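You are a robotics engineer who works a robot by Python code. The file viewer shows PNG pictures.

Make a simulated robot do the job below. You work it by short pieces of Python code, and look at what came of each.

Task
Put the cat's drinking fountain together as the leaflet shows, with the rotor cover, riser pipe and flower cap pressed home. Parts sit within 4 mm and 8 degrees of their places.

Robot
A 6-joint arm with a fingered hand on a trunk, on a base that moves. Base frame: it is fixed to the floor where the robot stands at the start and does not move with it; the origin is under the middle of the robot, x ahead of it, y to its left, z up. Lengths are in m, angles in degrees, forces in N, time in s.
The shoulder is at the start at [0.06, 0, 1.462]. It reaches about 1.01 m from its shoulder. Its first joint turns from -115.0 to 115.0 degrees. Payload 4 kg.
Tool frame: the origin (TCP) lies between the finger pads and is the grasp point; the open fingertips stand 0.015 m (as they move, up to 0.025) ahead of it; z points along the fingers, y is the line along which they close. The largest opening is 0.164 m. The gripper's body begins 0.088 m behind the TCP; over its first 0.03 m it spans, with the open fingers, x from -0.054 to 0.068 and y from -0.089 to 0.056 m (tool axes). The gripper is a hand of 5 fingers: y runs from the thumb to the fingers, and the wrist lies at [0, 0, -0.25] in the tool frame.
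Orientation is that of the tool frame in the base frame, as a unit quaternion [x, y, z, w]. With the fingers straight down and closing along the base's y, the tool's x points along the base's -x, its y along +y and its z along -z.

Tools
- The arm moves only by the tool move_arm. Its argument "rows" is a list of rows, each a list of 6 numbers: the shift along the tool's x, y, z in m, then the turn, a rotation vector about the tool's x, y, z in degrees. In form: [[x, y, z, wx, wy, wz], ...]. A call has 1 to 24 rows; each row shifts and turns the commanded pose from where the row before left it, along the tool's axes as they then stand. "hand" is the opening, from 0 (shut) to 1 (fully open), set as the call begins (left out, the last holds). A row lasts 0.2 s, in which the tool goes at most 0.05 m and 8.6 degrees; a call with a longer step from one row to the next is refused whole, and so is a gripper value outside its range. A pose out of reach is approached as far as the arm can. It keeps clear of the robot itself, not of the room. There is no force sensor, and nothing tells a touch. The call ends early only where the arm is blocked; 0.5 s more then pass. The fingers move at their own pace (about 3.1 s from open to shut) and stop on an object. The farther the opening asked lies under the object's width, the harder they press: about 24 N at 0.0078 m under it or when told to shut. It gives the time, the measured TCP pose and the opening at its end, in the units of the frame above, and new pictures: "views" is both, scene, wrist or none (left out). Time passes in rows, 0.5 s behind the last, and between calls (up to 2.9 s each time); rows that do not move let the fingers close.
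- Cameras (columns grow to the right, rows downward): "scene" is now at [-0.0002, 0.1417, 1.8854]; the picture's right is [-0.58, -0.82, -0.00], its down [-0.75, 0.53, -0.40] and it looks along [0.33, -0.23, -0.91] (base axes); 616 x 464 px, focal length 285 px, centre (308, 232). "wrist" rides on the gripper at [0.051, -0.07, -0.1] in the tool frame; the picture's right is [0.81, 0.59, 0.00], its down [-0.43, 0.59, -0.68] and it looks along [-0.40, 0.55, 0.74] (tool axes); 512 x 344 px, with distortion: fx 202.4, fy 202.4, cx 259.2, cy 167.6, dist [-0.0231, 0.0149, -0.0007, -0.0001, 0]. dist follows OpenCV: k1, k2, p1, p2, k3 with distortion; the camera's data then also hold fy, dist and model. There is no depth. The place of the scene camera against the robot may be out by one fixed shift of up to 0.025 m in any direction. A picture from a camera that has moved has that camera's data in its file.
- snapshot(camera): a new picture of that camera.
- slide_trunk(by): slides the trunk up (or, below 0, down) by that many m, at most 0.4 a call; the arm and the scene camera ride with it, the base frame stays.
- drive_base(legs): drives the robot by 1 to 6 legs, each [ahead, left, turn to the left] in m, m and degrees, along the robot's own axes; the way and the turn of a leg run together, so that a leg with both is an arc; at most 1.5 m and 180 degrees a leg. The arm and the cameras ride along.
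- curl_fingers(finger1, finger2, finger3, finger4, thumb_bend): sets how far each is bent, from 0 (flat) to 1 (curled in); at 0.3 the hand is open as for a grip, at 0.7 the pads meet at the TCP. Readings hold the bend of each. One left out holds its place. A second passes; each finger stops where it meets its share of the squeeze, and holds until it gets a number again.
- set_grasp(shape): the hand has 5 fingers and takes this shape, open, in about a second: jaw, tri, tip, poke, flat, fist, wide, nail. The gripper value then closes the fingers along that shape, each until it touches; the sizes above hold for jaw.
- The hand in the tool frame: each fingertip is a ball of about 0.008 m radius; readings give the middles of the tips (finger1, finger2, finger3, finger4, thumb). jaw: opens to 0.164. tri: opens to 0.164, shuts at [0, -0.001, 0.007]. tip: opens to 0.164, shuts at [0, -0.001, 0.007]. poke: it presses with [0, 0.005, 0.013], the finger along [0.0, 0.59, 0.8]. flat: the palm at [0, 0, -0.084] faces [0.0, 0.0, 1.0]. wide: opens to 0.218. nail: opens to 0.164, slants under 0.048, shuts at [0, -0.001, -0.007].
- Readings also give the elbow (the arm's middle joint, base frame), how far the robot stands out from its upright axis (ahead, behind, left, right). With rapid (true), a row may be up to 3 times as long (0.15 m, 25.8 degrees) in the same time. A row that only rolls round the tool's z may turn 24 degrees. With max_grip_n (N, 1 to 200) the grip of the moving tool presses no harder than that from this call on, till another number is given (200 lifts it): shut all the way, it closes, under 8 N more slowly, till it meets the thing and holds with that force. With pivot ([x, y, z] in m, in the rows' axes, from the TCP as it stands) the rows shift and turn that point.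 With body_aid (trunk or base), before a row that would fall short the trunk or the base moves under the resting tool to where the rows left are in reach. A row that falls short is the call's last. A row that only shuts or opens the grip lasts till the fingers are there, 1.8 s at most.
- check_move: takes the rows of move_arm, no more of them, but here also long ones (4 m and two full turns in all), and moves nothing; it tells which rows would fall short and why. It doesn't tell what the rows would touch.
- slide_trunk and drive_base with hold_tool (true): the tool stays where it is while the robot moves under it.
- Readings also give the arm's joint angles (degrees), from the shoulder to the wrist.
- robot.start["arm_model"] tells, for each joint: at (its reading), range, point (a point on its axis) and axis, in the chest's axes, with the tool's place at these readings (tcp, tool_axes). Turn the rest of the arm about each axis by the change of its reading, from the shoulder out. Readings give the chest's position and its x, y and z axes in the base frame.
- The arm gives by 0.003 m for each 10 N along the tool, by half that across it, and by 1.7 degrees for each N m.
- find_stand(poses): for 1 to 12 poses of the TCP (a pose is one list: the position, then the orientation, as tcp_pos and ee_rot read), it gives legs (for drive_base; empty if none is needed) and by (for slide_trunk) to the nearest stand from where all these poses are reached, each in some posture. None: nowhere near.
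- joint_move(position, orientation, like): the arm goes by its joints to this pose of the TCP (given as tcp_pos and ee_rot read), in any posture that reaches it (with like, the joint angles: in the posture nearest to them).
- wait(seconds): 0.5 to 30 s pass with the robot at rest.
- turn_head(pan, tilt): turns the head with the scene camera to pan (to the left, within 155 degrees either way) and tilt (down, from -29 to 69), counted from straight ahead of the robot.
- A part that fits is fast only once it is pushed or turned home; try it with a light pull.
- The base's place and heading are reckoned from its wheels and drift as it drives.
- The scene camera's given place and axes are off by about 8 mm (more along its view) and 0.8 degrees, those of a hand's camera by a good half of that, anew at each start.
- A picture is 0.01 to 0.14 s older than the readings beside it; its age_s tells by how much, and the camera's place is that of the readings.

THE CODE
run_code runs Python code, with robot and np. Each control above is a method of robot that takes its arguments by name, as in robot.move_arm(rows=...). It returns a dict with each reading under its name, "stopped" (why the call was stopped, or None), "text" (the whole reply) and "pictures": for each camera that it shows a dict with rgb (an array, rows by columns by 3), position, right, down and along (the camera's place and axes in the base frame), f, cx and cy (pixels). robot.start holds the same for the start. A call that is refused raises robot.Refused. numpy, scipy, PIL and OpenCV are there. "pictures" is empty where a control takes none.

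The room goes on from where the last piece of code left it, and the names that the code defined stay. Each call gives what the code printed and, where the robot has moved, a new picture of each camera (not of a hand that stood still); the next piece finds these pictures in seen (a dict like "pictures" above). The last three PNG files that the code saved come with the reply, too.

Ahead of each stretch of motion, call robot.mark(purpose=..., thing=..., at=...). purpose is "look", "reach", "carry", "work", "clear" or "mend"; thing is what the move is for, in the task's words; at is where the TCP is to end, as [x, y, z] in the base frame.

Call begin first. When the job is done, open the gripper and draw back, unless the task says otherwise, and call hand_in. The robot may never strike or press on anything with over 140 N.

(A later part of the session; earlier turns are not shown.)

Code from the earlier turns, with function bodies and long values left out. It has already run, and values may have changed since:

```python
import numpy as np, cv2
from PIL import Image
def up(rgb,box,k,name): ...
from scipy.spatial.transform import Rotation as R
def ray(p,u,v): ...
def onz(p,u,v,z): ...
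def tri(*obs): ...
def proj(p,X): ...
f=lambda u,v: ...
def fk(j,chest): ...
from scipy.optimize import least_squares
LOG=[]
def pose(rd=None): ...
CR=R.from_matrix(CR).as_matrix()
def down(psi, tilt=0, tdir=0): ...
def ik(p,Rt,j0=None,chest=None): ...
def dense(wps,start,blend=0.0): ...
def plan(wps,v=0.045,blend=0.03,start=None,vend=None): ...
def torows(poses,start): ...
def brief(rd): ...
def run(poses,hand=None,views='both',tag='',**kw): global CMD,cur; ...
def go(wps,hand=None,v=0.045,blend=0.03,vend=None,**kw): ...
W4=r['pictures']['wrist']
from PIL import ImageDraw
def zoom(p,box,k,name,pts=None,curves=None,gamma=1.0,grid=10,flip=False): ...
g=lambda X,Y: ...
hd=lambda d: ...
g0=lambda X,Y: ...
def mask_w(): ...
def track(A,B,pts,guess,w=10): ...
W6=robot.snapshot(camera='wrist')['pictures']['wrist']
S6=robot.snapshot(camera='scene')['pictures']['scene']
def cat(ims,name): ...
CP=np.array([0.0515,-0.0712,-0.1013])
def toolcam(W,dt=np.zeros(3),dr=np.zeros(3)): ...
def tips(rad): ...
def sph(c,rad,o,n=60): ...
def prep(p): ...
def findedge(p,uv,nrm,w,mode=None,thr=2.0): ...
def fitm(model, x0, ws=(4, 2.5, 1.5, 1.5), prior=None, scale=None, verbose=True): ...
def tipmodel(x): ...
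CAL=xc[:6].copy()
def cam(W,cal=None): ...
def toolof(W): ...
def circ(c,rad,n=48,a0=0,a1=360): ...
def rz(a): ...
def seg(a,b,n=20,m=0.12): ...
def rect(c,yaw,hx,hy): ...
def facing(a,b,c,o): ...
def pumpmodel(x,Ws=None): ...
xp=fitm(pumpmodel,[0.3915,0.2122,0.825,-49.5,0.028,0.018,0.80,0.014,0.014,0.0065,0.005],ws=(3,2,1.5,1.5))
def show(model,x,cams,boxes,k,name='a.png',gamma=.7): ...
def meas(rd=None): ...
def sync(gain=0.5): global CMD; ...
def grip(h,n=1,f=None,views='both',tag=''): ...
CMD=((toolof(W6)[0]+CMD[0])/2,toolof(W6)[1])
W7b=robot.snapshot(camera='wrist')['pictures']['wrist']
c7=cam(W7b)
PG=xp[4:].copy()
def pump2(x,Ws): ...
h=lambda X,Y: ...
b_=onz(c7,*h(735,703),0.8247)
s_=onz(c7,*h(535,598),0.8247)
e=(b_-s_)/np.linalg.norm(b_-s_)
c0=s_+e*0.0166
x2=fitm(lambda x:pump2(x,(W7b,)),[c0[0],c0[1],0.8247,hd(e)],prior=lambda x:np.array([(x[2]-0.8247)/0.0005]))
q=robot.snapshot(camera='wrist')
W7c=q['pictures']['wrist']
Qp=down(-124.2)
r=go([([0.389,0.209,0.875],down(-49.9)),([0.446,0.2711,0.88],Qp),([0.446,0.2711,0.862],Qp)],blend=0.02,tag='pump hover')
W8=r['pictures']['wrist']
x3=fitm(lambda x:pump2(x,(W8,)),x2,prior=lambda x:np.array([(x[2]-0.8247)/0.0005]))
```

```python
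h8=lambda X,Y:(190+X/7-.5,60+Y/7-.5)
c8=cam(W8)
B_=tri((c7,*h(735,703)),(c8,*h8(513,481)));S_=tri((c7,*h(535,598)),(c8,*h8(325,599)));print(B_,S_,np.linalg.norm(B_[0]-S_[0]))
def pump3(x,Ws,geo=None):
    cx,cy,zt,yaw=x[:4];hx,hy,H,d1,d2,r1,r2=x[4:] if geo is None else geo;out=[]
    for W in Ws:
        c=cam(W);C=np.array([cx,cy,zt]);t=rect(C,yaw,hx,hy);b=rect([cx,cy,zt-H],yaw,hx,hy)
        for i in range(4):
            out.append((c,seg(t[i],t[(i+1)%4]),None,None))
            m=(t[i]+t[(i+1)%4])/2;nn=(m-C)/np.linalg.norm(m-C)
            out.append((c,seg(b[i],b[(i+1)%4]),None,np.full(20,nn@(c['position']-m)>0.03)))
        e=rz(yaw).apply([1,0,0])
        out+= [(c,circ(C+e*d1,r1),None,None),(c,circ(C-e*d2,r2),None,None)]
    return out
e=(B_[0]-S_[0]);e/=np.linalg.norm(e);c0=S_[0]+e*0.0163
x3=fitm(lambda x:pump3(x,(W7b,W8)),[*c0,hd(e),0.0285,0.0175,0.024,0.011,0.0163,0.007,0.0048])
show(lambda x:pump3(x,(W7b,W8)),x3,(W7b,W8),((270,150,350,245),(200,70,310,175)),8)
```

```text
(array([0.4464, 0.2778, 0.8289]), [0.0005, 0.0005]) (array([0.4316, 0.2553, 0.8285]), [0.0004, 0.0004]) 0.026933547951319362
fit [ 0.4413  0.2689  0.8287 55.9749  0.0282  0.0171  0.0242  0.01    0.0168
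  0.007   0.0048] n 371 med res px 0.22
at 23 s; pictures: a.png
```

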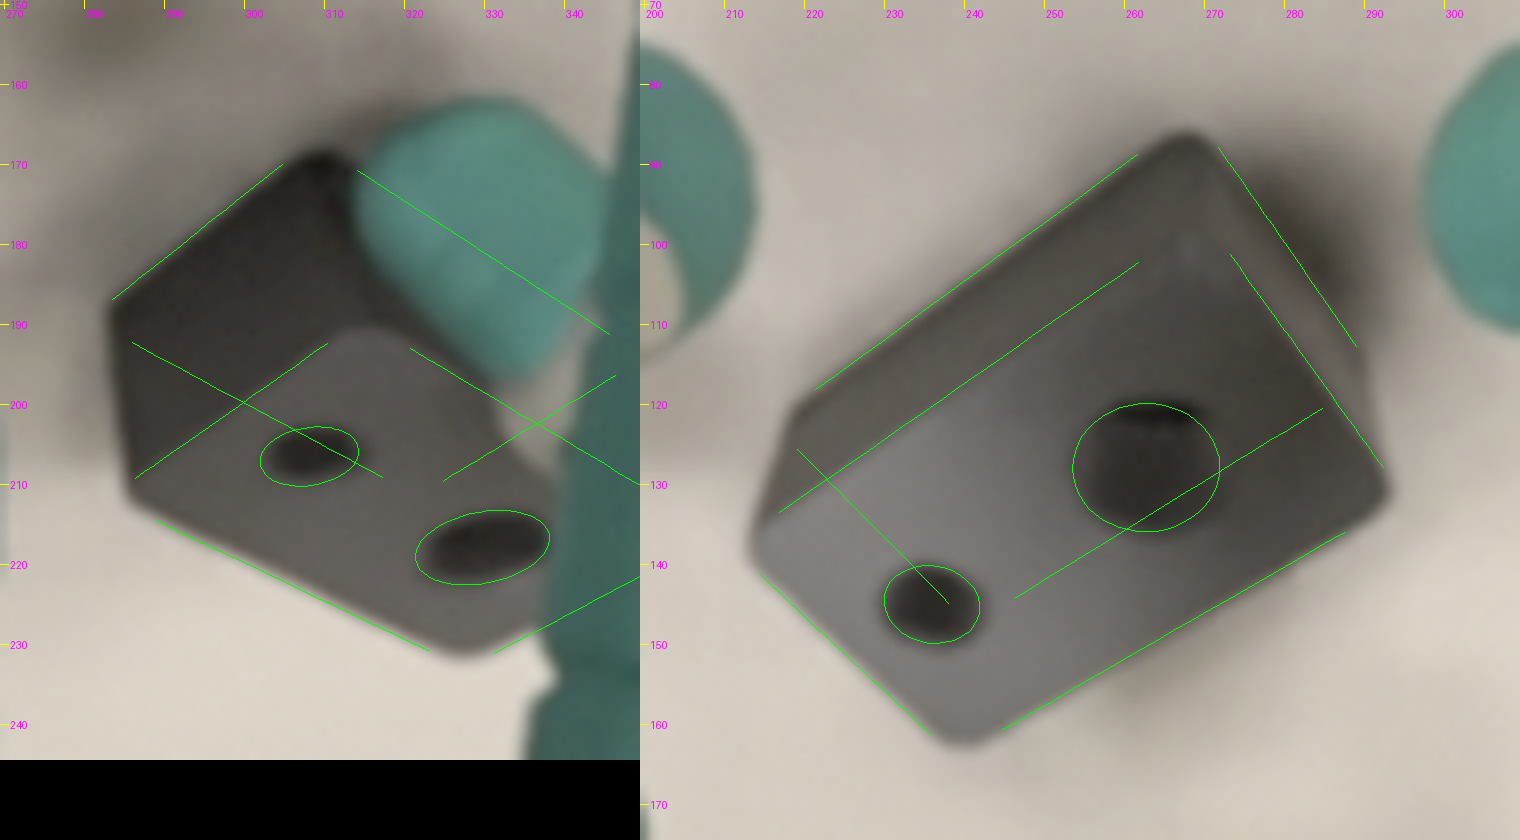

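```python
ZT=0.8045;PGEO=x3[4:].copy()
for tag,rd in LOG:
    W=rd['pictures']['wrist'];p,Q=pose(rd);p2,Q2=toolof(W);pf,Rf,_=fk(rd['joint angles'],np.zeros(3))
    Cx=np.array(rd['chest axes']).T;pf=Cx@pf+rd['chest position']
    print(tag,np.round((p2-p)*1000,1),np.round(np.degrees((Q2*Q.inv()).as_rotvec()),2),'fk',np.round((pf-p)*1000,1),np.round(np.degrees((R.from_matrix(Cx@Rf)*Q.inv()).as_rotvec()),2))
sync(0.5)
robot.mark(purpose="reach",thing="pump body",at=[0.4413,0.2689,0.828])
Qp=down(x3[3]-180)
r=go([([0.4413,0.2689,0.85],Qp),([0.4413,0.2689,0.8285],Qp)],v=0.025,vend=0.008,blend=0.008,views='wrist',tag='pump down')
W9=r['pictures']['wrist']
x4=fitm(lambda x:pump3(x,(W9,),PGEO),x3[:4],prior=lambda x:np.array([(x[2]-x3[2])/0.001]))
d=meas()[1].inv().apply(x4[:3]-toolof(W9)[0]);print('pump in tool',d)
if np.hypot(d[0],d[1])<0.003: r=grip(0.0,f=15,tag='pump grip')
```

```text
leaflet [-0.5 -0.7  0.1] [-0.09 -0.3  -0.1 ] fk [-1.9  0.3  0.3] [0.02 0.02 0.01]
leafletR [ 0.5 -0.2  0.8] [-0.07 -0.35 -0.1 ] fk [-1.  -0.4 -0.1] [ 0.05 -0.04 -0.14]
leafletL [-0.3 -0.2  0.5] [-0.1  -0.22 -0.06] fk [-0.6  0.9 -0.5] [-0.06  0.01 -0.08]
pre-drive [1.4 0.7 0.1] [ 0.1  -0.22  0.1 ] fk [ 0.2 -0.4 -0. ] [0.13 0.06 0.02]
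pump down [1.7 1.3 2.3] [-0.13 -0.23  0.02] fk [-0.2  1.6  1.4] [-0.12  0.09  0.12]
pump hover [-0.3 -1.5  1.9] [-0.35  0.   -0.11] fk [-0.4  0.7  1. ] [-0.05 -0.03 -0.04]
t 24.2 tcp [0.4425 0.2699 0.8268] err mm [ 1.2  1.  -1.7] rot err [ 0.2 -0.1 -0. ] w 0.09 j [-43.3, 61.1, 0.0, 96.1, 0.7, 22.5, 76.8] chest z 1.2995 stopped None
fit [ 0.4411  0.2683  0.8275 55.9795] n 187 med res px 0.23
pump in tool [ 0.0012 -0.0005 -0.0005]
t 26.9 tcp [0.4426 0.27   0.8269] err mm [ 1.3  1.1 -1.6] rot err [ 0.2 -0.1 -0. ] w 0.0421 j [-43.3, 61.0, 0.0, 96.1, 0.7, 22.4, 76.8] chest z 1.2995 stopped None
bend [0.56, 0.61, 0.61, 0.57, 0.62] tips r [36.7 27.3 27.7 35.7 23.2] z [5.5 5.7 4.7 4.9 5.6]
at 27 s; pictures: scene, wrist
```

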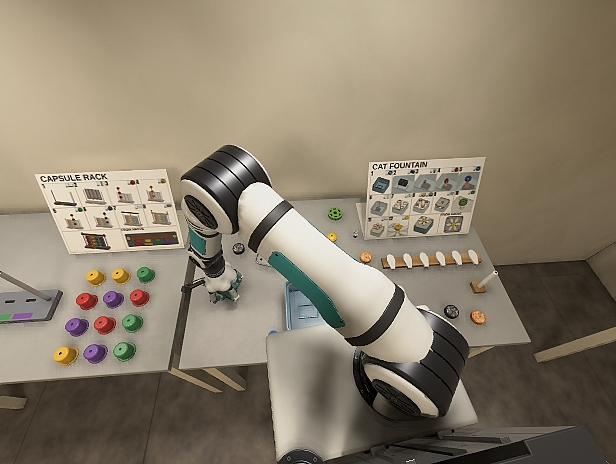

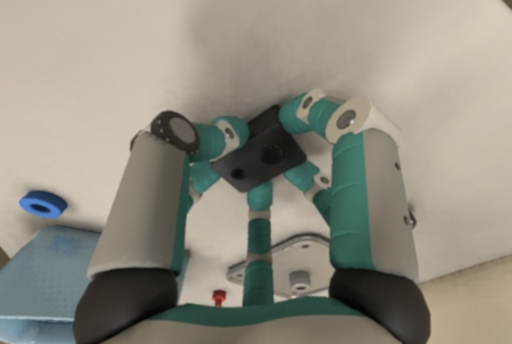

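```python
W10=r['pictures']['wrist']
TRUE_P=CP+CAL[:3];TRUE_R=CR@R.from_rotvec(CAL[3:6]).as_matrix()
def recal():
    global CR,CP,CAL
    Rs=[];Ps=[]
    for tag,rd in LOG:
        W=rd['pictures'].get('wrist') if rd.get('pictures') else None
        if W is None: continue
        p,Q=pose(rd);Rs.append(Q.inv()*R.from_matrix(np.stack([W['right'],W['down'],W['along']],1)));Ps.append(Q.inv().apply(W['position']-p))
    CR=R.concatenate(Rs).mean().as_matrix();CP=np.mean(Ps,0);print('CP',CP,np.std(Ps,0),len(Ps))
    CAL=np.r_[TRUE_P-CP,R.from_matrix(CR.T@TRUE_R).as_rotvec()];print(CAL[:3],np.degrees(CAL[3:]))
recal();print(CR)
x3=fitm(lambda x:pump3(x,(W7b,W8,W9)),x3)
xh=fitm(lambda x:pump3(x,(W10,),x3[4:]),x3[:4],prior=lambda x:np.array([(x[2]-x3[2])/0.001]))
p,Q=toolof(W10);print('pump in tool',Q.inv().apply(xh[:3]-p),hd(Q.apply([1,0,0]))-xh[3],r['fingertips'])
cat([zoom(W6,(150,135,240,225),6,None,gamma=.7),zoom(W8,(205,200,345,290),6,None,gamma=.7)],'a.png')
zoom(S6,(225,195,385,300),9,'b.png',gamma=.8)
zoom(W6,(0,100,100,240),7,'c.png',gamma=.8)
```

```text
CP [ 0.0507 -0.0709 -0.1017] [0.0013 0.0008 0.0008] 8
[0.0021 0.0006 0.0008] [0.4118 0.0362 0.3134]
[[ 0.8085 -0.4334 -0.398 ]
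 [ 0.5884  0.5951  0.5474]
 [-0.0004 -0.6768  0.7362]]
fit [ 0.4415  0.2698  0.8269 56.0413  0.0282  0.0171  0.0246  0.0099  0.017
  0.0071  0.0049] n 563 med res px 0.25
fit [ 0.4408  0.2706  0.8278 55.9617] n 181 med res px 0.27
pump in tool [ 0.0016 -0.0015 -0.0015] -0.0408747315021003 [[0.0349, -0.0113, 0.0055], [0.0148, 0.0229, 0.0057], [-0.0152, 0.0232, 0.0047], [-0.034, -0.011, 0.0049], [0.0, -0.0232, 0.0056]]
at 27 s; pictures: a.png, b.png, c.png
```

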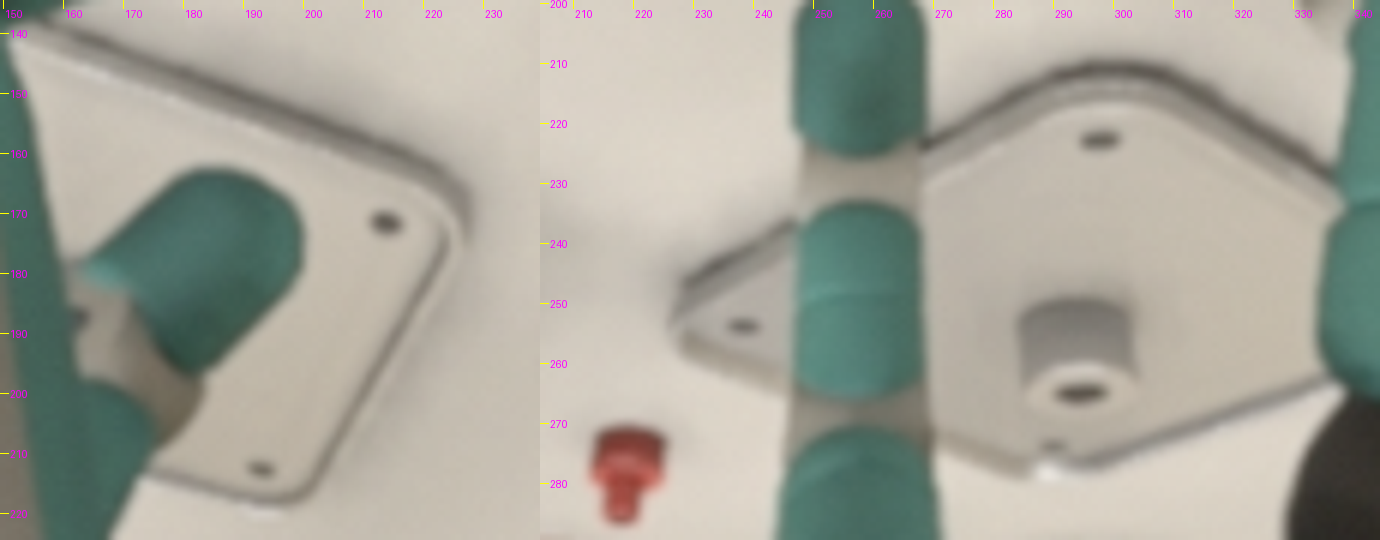

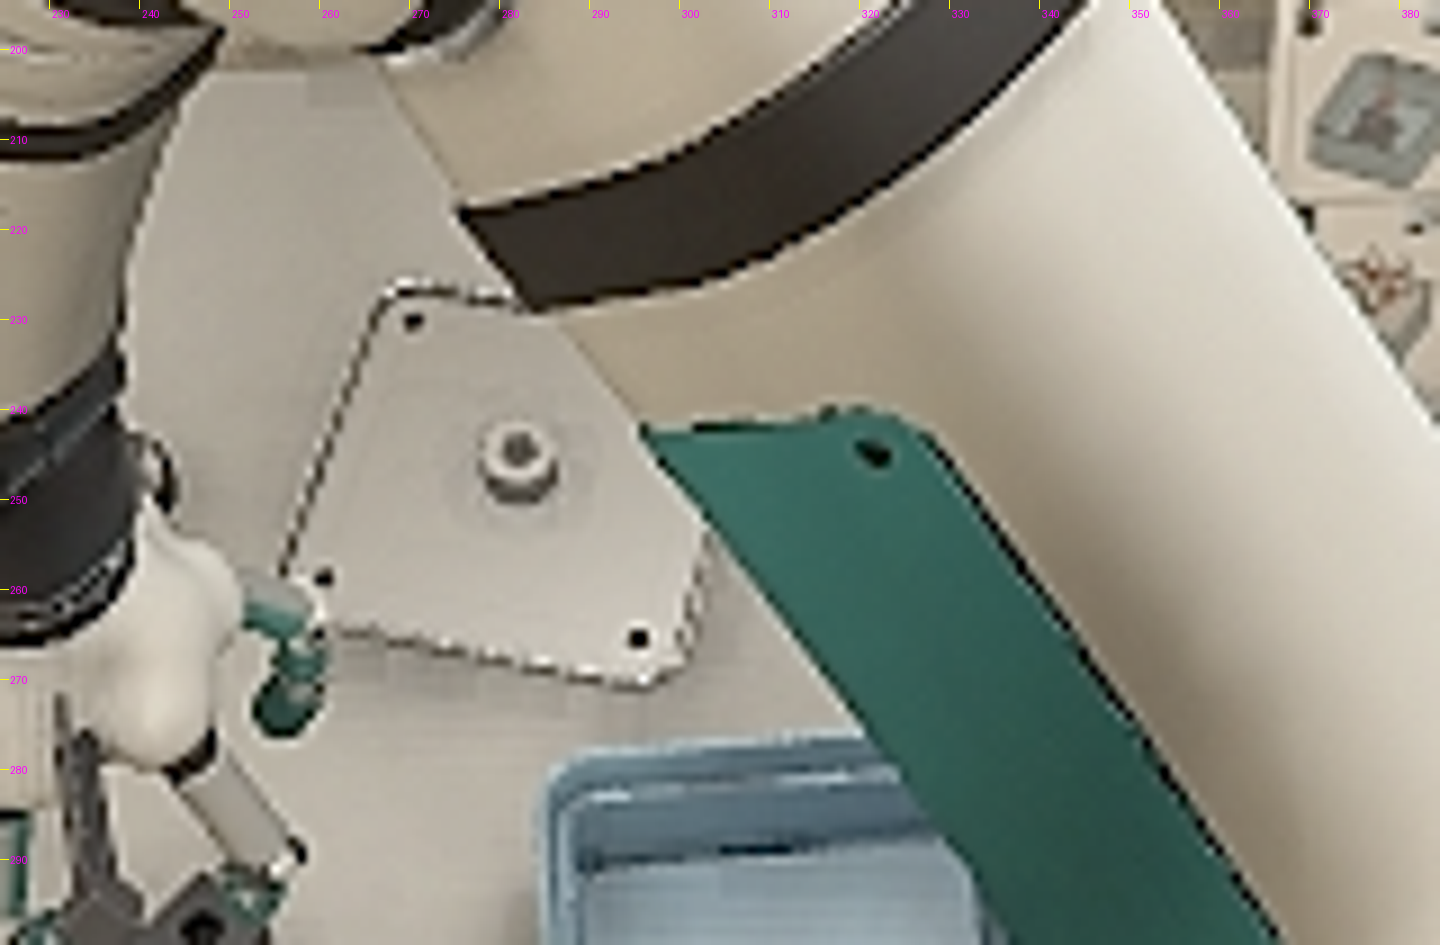

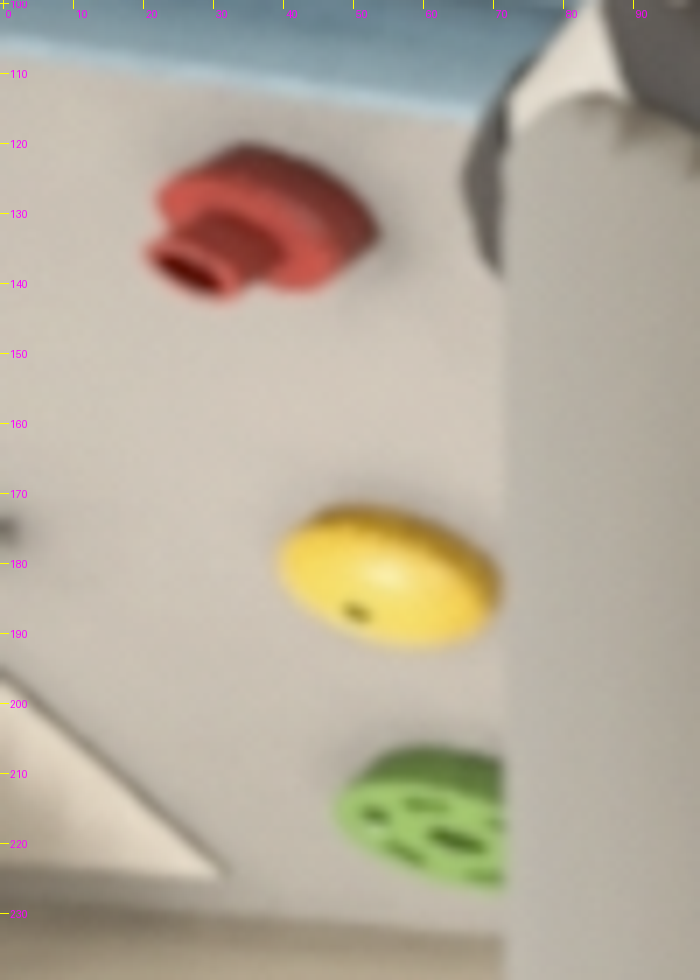

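```python
PGEO=x3[4:].copy();ZT=0.8023
a6=lambda X,Y:(150+X/6-.5,135+Y/6-.5);a8=lambda X,Y:(205+(X-540)/6-.5,200+Y/6-.5);b6=lambda X,Y:(225+X/9-.5,195+Y/9-.5);c6=lambda X,Y:(X/7-.5,100+Y/7-.5)
w6,w8=cam(W6),cam(W8)
LA=tri((w6,*a6(386,223)),(w8,*a8(1099,140)));print('lidA',LA)
print('red top',tri((w6,*c6(187,273)),(w8,*a8(620,518))))
zl=LA[0][2]
LB=onz(w6,*a6(261,469),zl);LC_=onz(w8,*a8(743,326),zl);print(LB,LC_,np.linalg.norm(LB-LA[0]),np.linalg.norm(LC_-LA[0]))
print('cap',tri((w6,*c6(356,612)),(cam(W4),438.4,32)))
pts=[(LA[0],b6(324,578)),(LB,b6(413,320)),(LC_,b6(638,638)),(onz(w6,254.3,87.2,0.8269),(200+332/7-.5,240+409/7-.5)),(onz(w6,275.7,71.8,0.8269),(200+290/7-.5,240+451/7-.5))]
def scam(S,x=None):
    x=SCAL if x is None else x
    prep(S);M=np.stack([S['right'],S['down'],S['along']],1)@R.from_rotvec(x[3:6]).as_matrix();d=dict(S);d.update(position=S['position']+x[:3],right=M[:,0],down=M[:,1],along=M[:,2]);return d
o=least_squares(lambda x:np.r_[np.concatenate([(proj(scam(S6,x),P)[0]-uv)/0.4 for P,uv in pts]),x[:3]/0.015,x[3:]/0.014],np.zeros(6));SCAL=o.x;print(SCAL,o.fun)
d6=lambda X,Y:(255+X/12-.5,262+Y/12-.5)
c=np.array([onz(scam(S6),*d6(*q),0.809) for q in[(517,525),(740,510),(762,655),(527,680)]]);print(c,c.mean(0),hd(c[0]-c[1]),hd(c[3]-c[2]))
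# rim height from the wrist views
zoom(W8,(0,155,80,320),6,'a.png',gamma=.8)
print(tri((scam(S6),*d6(385,215)),(w6,62,73)))
```

```text
lidA (array([0.5458, 0.1462, 0.808 ]), [0.0012, 0.0012])
red top (array([ 0.4888, -0.0937,  0.8225]), [0.0002, 0.0002])
[0.6621 0.0967 0.808 ] [0.4967 0.0268 0.808 ] 0.12636791963936067 0.12912573035234404
cap (array([ 0.5974, -0.1328,  0.8151]), [0.0014, 0.0014])
[-0.0099 -0.0015 -0.0101 -0.017   0.0135  0.0002] [ 0.5025 -0.9172  0.6669  1.1156 -0.6895 -0.8641 -0.0037  0.1044 -0.3595
  0.638  -0.6584 -0.1027 -0.6738 -1.2136  0.9641  0.0117]
[[ 0.3476  0.0425  0.809 ]
 [ 0.3408 -0.019   0.809 ]
 [ 0.3002 -0.0168  0.809 ]
 [ 0.3049  0.0468  0.809 ]] [0.3234 0.0134 0.809 ] 83.6704151777442 85.7684345939678
(array([0.3833, 0.0681, 0.9067]), [0.0162, 0.0162])
at 27 s; pictures: a.png
```

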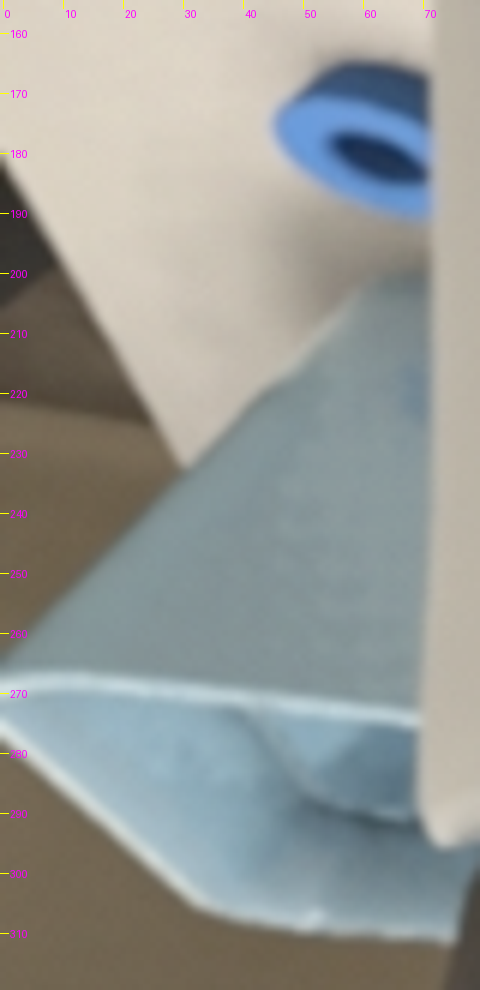

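```python
for z in(0.87,0.88,0.89,0.90): print(z,onz(w8,20,268.5,z),onz(w8,65,274,z),onz(scam(S6),*d6(372,550),z),onz(scam(S6),*d6(600,193),z))
sync(0.5)
robot.mark(purpose="carry",thing="pump body",at=[0.323,0.013,0.831])
Qs=down(-95)
r=go([([0.4413,0.2689,0.90],Qp),([0.41,0.19,0.955],down(-115)),([0.323,0.013,0.955],Qs),([0.323,0.013,0.915],Qs)],blend=0.03,tag='pump over seat')
W11=r['pictures']['wrist'];print(r['fingertips'])
zoom(W11,(100,0,420,240),4,'a.png',gamma=.8,grid=20)
```

```text
0.87 [0.2436 0.0393 0.87  ] [0.2848 0.0349 0.87  ] [0.3263 0.0826 0.87  ] [0.414  0.0075 0.87  ]
0.88 [0.2626 0.0736 0.88  ] [0.2993 0.0696 0.88  ] [0.3227 0.0826 0.88  ] [0.4094 0.0083 0.88  ]
0.89 [0.2816 0.1078 0.89  ] [0.3138 0.1044 0.89  ] [0.3192 0.0826 0.89  ] [0.4049 0.0092 0.89  ]
0.9 [0.3006 0.1421 0.9   ] [0.3283 0.1391 0.9   ] [0.3157 0.0825 0.9   ] [0.4003 0.01   0.9   ]
t 29.5 tcp [0.3236 0.0132 0.9151] err mm [0.6 0.2 0.1] rot err [0.1 0.1 0.1] w 0.0421 j [-21.4, 34.4, 0.0, 144.0, 7.9, 1.6, 18.6] chest z 1.299 stopped None
[[0.0335, -0.0121, 0.0055], [0.0153, 0.0223, 0.005], [-0.0152, 0.0228, 0.005], [-0.034, -0.011, 0.0049], [-0.0004, -0.024, 0.0068]]
at 29 s; pictures: scene, wrist, a.png
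```

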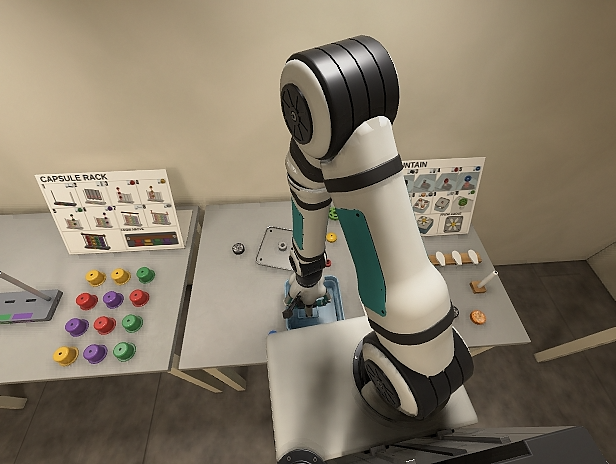

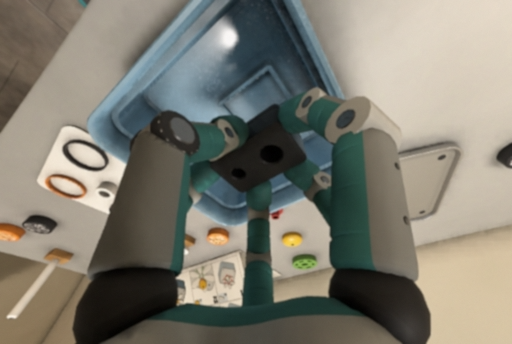

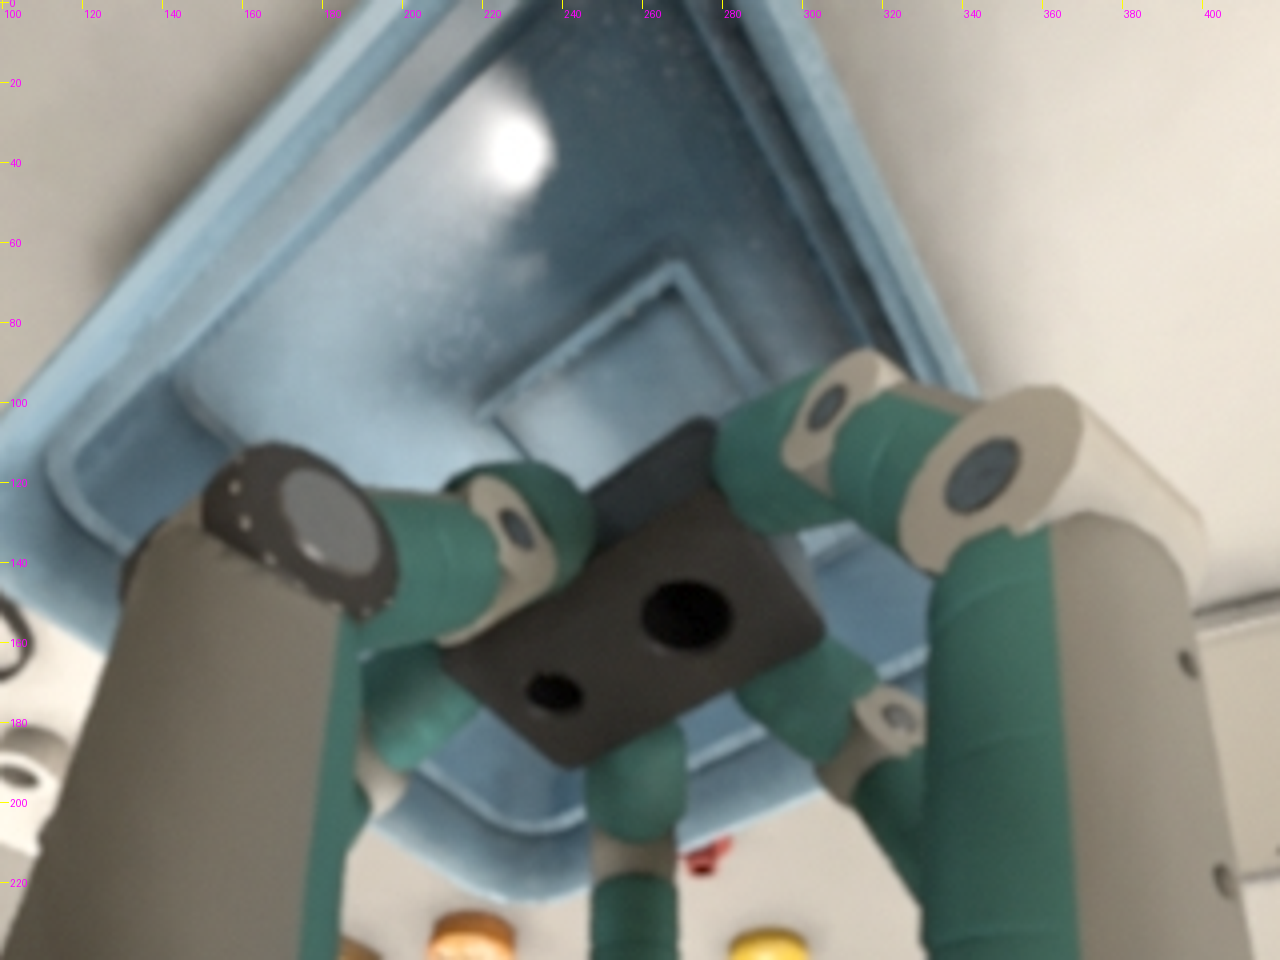

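```python
def rsq(c,yaw,a,rc,n=30,m=8):
    P=[]
    for k in range(4):
        t=np.linspace(-(a-rc),a-rc,n,endpoint=False);e=np.stack([np.full(n,a),t,0*t],1)
        u=np.linspace(0,np.pi/2,m,endpoint=False);cc=np.stack([a-rc+rc*np.cos(u),a-rc+rc*np.sin(u),0*u],1)
        P.append(rz(yaw+90*k).apply(np.vstack([e,cc])))
    return np.vstack(P)+np.array(c)
def inpoly(*polys):
    import matplotlib.path as mp
    ps=[mp.Path(np.array(q,float)) for q in polys]
    return lambda uv: np.any([q.contains_points(uv) for q in ps],0)
def inbox(*bs): return lambda uv: np.any([(uv[:,0]>b[0])&(uv[:,1]>b[1])&(uv[:,0]<b[2])&(uv[:,1]<b[3]) for b in bs],0)
def basin(x):
    P=rsq([x[0],x[1],x[2]],x[3],x[4],x[5])
    return [(cam(W11),P,None,inbox((80,3,200,165),(295,3,345,92),(195,200,244,230),(273,195,300,215))),
            (cam(W8),P,None,inbox((3,262,66,270),(3,276,70,316))),
            (cam(W6),P,None,inbox((3,100,66,122)))]
xb=fitm(basin,[0.3215,-0.004,0.883,-5,0.089,0.02],ws=(6,4,3,2,1.5))
show(basin,xb,(W11,W8,W6),((70,0,360,240),(0,230,90,330),(0,0,150,130)),4)
def seatm(x,Ws=(W11,),z=0.8105):
    out=[]
    for W in Ws:
      for d in(0,x[5]):
        t=rect([x[0],x[1],z],x[2],x[3]+d,x[4]+d)
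        for i in range(4): out.append((cam(W),seg(t[i],t[(i+1)%4]),None,None))
    return out
w11=cam(W11)
for z in(0.808,0.8105,0.813):
    A=onz(w11,267.5,68,z);B=onz(w11,221,102.5,z);print(z,A,B,np.linalg.norm(A-B),hd(A-B),(A+B)/2)
zoom(W11,(205,50,315,145),12,'b.png',gamma=.8)
```

```text
fit [ 0.3218 -0.0052  0.8823 -4.6805  0.086   0.0169] n 125 med res px 0.19
0.808 [0.3083 0.0406 0.808 ] [ 0.302  -0.0189  0.808 ] 0.05985987123714794 83.93690477813064 [0.3051 0.0108 0.808 ]
0.8105 [0.3077 0.041  0.8105] [ 0.3014 -0.0178  0.8105] 0.05913909630109918 83.93690477813061 [0.3046 0.0116 0.8105]
0.813 [0.3071 0.0414 0.813 ] [ 0.3009 -0.0167  0.813 ] 0.058418321365050416 83.93690477813064 [0.304  0.0123 0.813 ]
at 29 s; pictures: b.png
```

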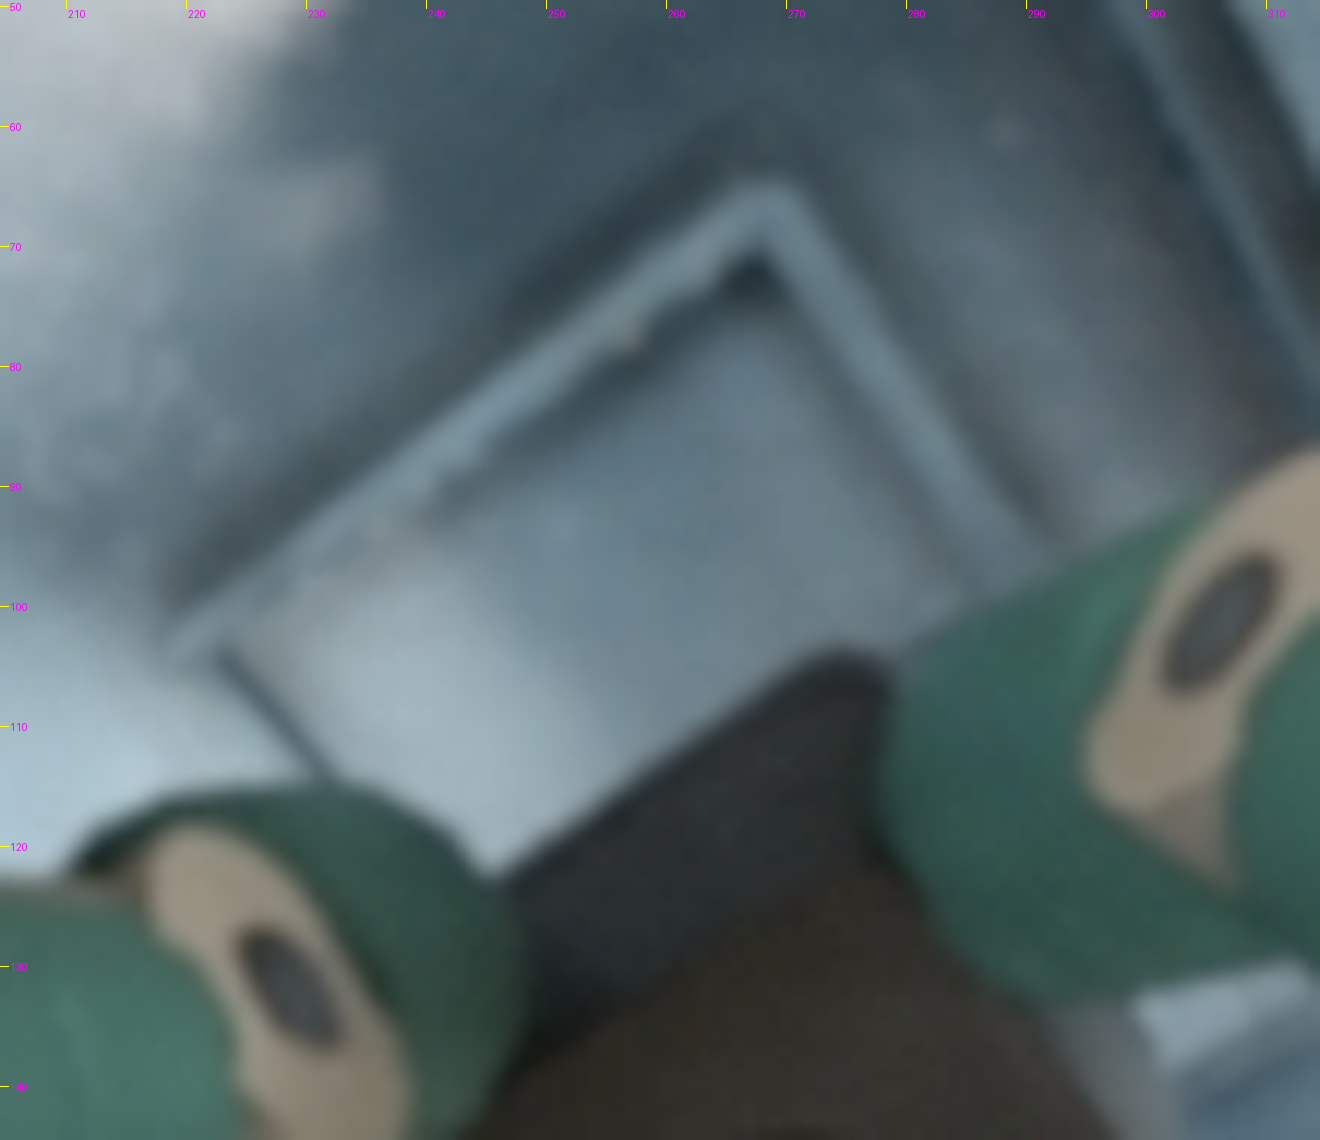

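```python
kp=inbox((210,55,292,92),(210,92,245,112))
def seatm(x,W=W11,z=0.8105):
    out=[]
    for d,sg in((0,1),(x[4],-1)):
        t=rect([x[0],x[1],z],x[2],x[3]+d,x[3]-0.0111+d)
        for i in (0,2,3,1):
            out.append((cam(W),seg(t[i],t[(i+1)%4]),None,kp))
    return out
xs=fitm(seatm,[0.3235,0.0112,85.3,0.029,0.003],ws=(1.5,1.2,1.2,1))
show(seatm,xs,(W11,),((205,50,315,145),),10)
def held(W,model,x0,zt=None,sz=0.0007):
    p,Q=toolof(W)
    x=fitm(lambda x:model(x,(W,)),x0,prior=lambda x:np.array([(x[2]-(p[2]-zt))/sz*10]));return x,Q.inv().apply(x[:3]-p)
p,Q=toolof(W11);print(p,hd(Q.apply([1,0,0])))
print(held(W11,lambda x,Ws:pump3(x,Ws,PGEO),[p[0],p[1],p[2]-0.0005,85],0.0005))
print(fitm(lambda x:pump3(x,(W11,),PGEO),[p[0],p[1],p[2]-0.0005,85]))
```

```text
fit [ 0.3235  0.0111 85.1936  0.0284  0.0039] n 87 med res px 0.07
[0.3236 0.0139 0.9145] 84.9695232634218
fit [ 0.323   0.0153  0.914  85.516 ] n 186 med res px 0.51
(array([ 0.323 ,  0.0153,  0.914 , 85.516 ]), array([ 0.0014, -0.0007,  0.0005]))
fit [ 0.3219  0.0163  0.916  85.1874] n 184 med res px 0.35
[ 0.3219  0.0163  0.916  85.1874]
at 29 s; pictures: a.png
```

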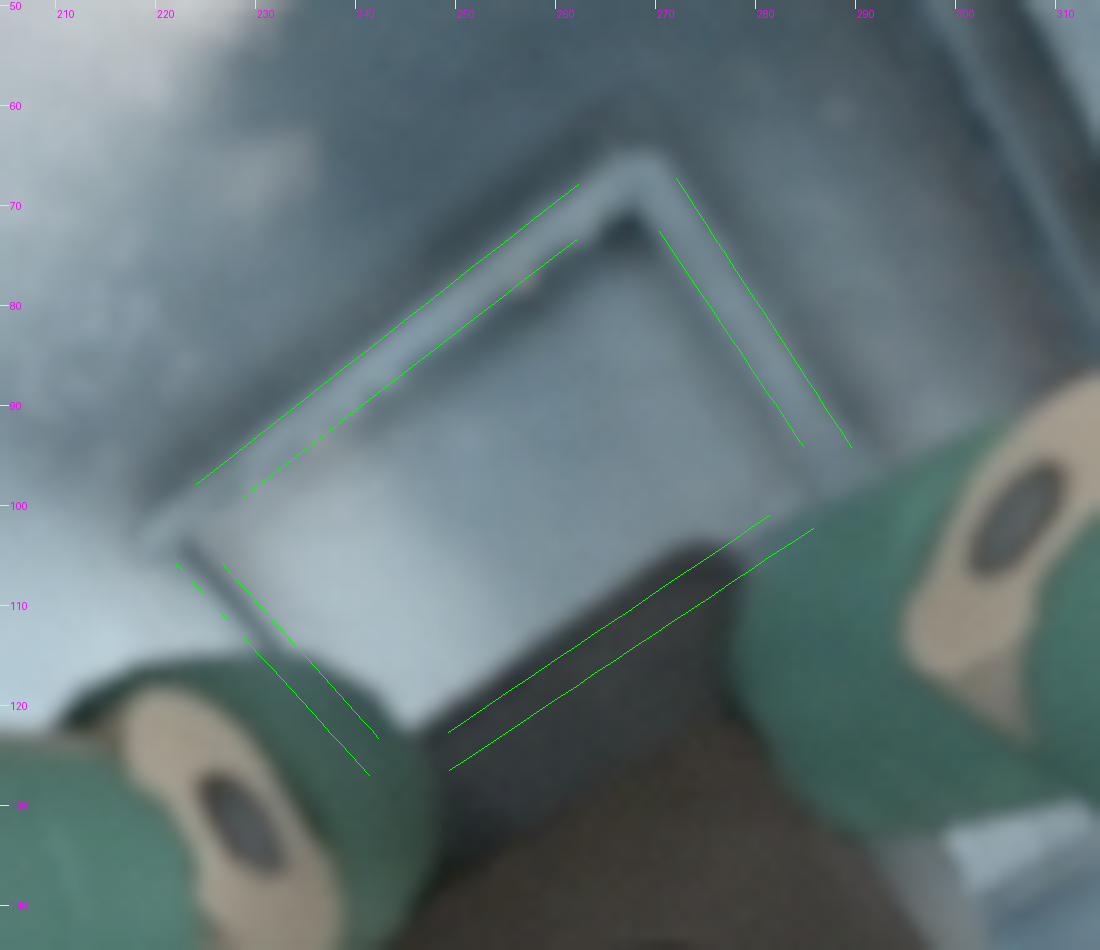

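```python
def truecam(W):
    prep(W);d=dict(W);d.update(position=TRUE_P,right=TRUE_R[:,0],down=TRUE_R[:,1],along=TRUE_R[:,2]);return d
def infinger(W,u,v,az,off):
    o,d=ray(truecam(W),u,v);a=np.radians(az);rd=np.array([np.cos(a),np.sin(a),0]);n=np.array([-np.sin(a),np.cos(a),0]);sg=np.sign(n@o)
    X=o+d*((sg*off-n@o)/(n@d));return np.round([X@rd*1000,X[2]*1000],1)
for W,nm,pip,dip in((W4,'open r90',(385.3,99.3),(375.5,37.5)),(W6,'r52.8',(372,106),(329.5,80.5)),(W11,'r35.6',(345,118),(306,101))):
    print(nm,'PIP',infinger(W,*pip,-18,0.0105),'DIP',infinger(W,*dip,-18,0.009))
print('thumb r24','PIP',infinger(W11,182,129,270,0.012),'DIP',infinger(W11,228.5,131,270,0.009))
print('PIP outer edge',infinger(W11,366,100,-18,0.0105),infinger(W11,369,108,-18,0.0105),infinger(W11,325,133,-18,0.0105))
for z in(0.85,0.855,0.86,0.865): print(z,[rz(4.68).apply(onz(w11,*q,z)-[0.3218,-0.0052,0])[:2] for q in[(170,65),(175,46),(313,63)]])
```

```text
open r90 PIP [ 73.5 -49.9] DIP [ 85.1 -17.9]
r52.8 PIP [ 70.2 -48.3] DIP [ 65.3 -14.1]
r35.6 PIP [ 62.7 -43.9] DIP [ 52.3 -10.5]
thumb r24 PIP [ 56.9 -43.4] DIP [ 35.6 -14.3]
PIP outer edge [ 70.2 -44.3] [ 69.4 -48.1] [ 54.9 -42.5]
0.85 [array([-0.0738, -0.0078]), array([-0.0796,  0.0055]), array([-0.0102,  0.0798])]
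0.855 [array([-0.0737, -0.0054]), array([-0.0793,  0.0075]), array([-0.012 ,  0.0796])]
0.86 [array([-0.0735, -0.003 ]), array([-0.079 ,  0.0095]), array([-0.0138,  0.0793])]
0.865 [array([-0.0734, -0.0006]), array([-0.0787,  0.0116]), array([-0.0156,  0.0791])]
at 29 s; pictures: none, as the robot has not moved
```

```python
bias=toolof(W11)[0]-CMD[0];print(bias)
pb=np.array([0.0007,-0.0004,0.025]);SEAT=np.array([0.3238,0.0107,0.8053])
Qs=down(-94.9);Qt=down(-94.9,4,85.2)
tgt=lambda z,Q:np.r_[SEAT[:2],z]-Q.apply(pb)-bias*[1,1,0]
r=go([(tgt(0.845,Qs),Qs),(tgt(0.826,Qt),Qt),(tgt(0.816,Qt),Qt)],v=0.02,vend=0.005,blend=0.008,tag='pump above seat')
W12=r['pictures']['wrist'];print(r['fingertips'])
w12=cam(W12);p,Q=toolof(W12)
cv=[proj(w12,rect([SEAT[0],SEAT[1],0.8105],85.2,a,b)[[0,1,2,3,0]]) for a,b in((0.0297,0.0186),(0.0327,0.0216))]
B=p+Q.apply(np.array([[1,1,0],[-1,1,0],[-1,-1,0],[1,-1,0],[1,1,0]])*[0.0282,0.0171,0]+pb)
cat([zoom(W12,(190,70,330,200),7,None,gamma=.6),zoom(W12,(190,70,330,200),7,None,curves=cv+[proj(w12,B)],gamma=.6)],'a.png')
```

```text
[ 0.0006  0.0009 -0.0005]
t 31.0 tcp [0.3242 0.009  0.841 ] err mm [0.8 1.7 0.1] rot err [ 0.2 -0.  -0.1] w 0.0418 j [-17.1, 50.1, 0.0, 138.7, -20.8, -11.2, 42.6] chest z 1.2989 stopped None
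[[0.0335, -0.0121, 0.0055], [0.0163, 0.022, 0.0052], [-0.0163, 0.0214, 0.0042], [-0.034, -0.0115, 0.0056], [-0.0004, -0.024, 0.0068]]
at 31 s; pictures: scene, wrist, a.png
```

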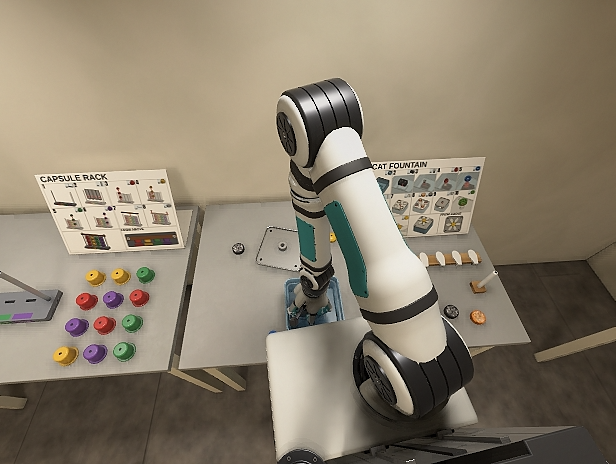

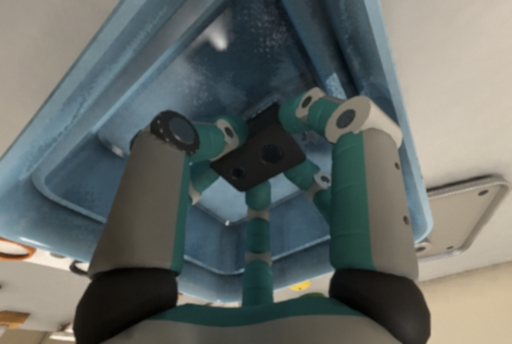

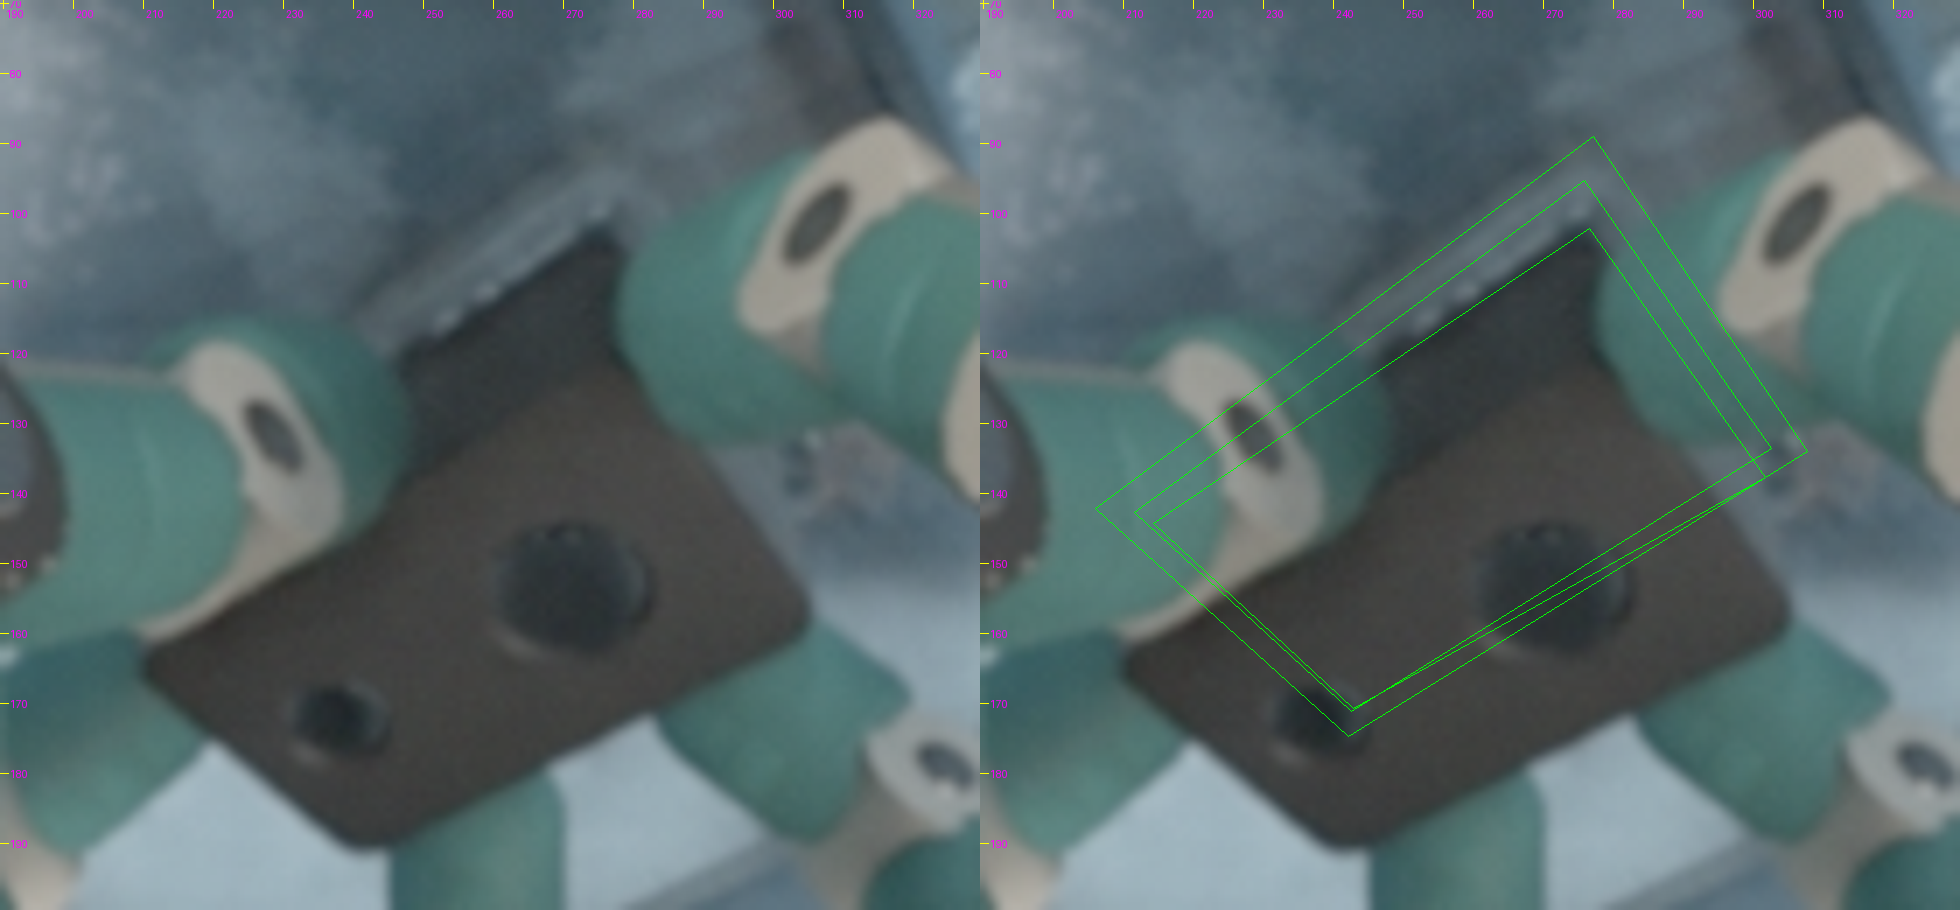

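```python
def ortho(c,cen,half,z,res=0.0001,yaw=0,gamma=.7,stretch=True,curves=(),tick=0.005):
    n=int(2*half/res);a=(np.arange(n)-n/2+.5)*res
    X,Y=np.meshgrid(-a,-a,indexing='ij')   # up = +x', left = +y'
    P=rz(yaw).apply(np.stack([X.ravel(),Y.ravel(),0*X.ravel()],1))+[cen[0],cen[1],z]
    uv=proj(c,P).reshape(n,n,2).astype(np.float32)
    im=cv2.remap(c['rgb'].astype(np.float32),uv[...,0],uv[...,1],cv2.INTER_CUBIC).clip(0,255)
    if stretch: lo,hi=np.percentile(im,[0.5,99.5]);im=((im-lo)/(hi-lo)).clip(0,1)*255
    im=Image.fromarray((255*(im/255)**gamma).astype(np.uint8));d=ImageDraw.Draw(im)
    for k in range(-int(half/tick),int(half/tick)+1):
        q=n/2-k*tick/res;d.line([q,0,q,8],fill=(255,255,0));d.text((q+2,8),'%d'%round(k*tick*1000),fill=(255,0,255));d.line([0,q,8,q],fill=(255,255,0));d.text((10,q-5),'%d'%round(k*tick*1000),fill=(255,0,255))
    for C in curves:
        L=rz(-yaw).apply(np.array(C)-[cen[0],cen[1],z]);d.line([(n/2-y/res,n/2-x/res) for x,y,_ in L],fill=(0,255,0))
    return im
for nm,z in(('a.png',0.8105),('b.png',0.8135)):
    cv=[rect([SEAT[0],SEAT[1],z],85.2,0.0282,0.0171)[[0,1,2,3,0]]]
    cat([ortho(c,SEAT,0.042,z,yaw=-4.8,curves=cv) for c in(w11,w12)],nm)
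```

```text
at 31 s; pictures: a.png, b.png
```

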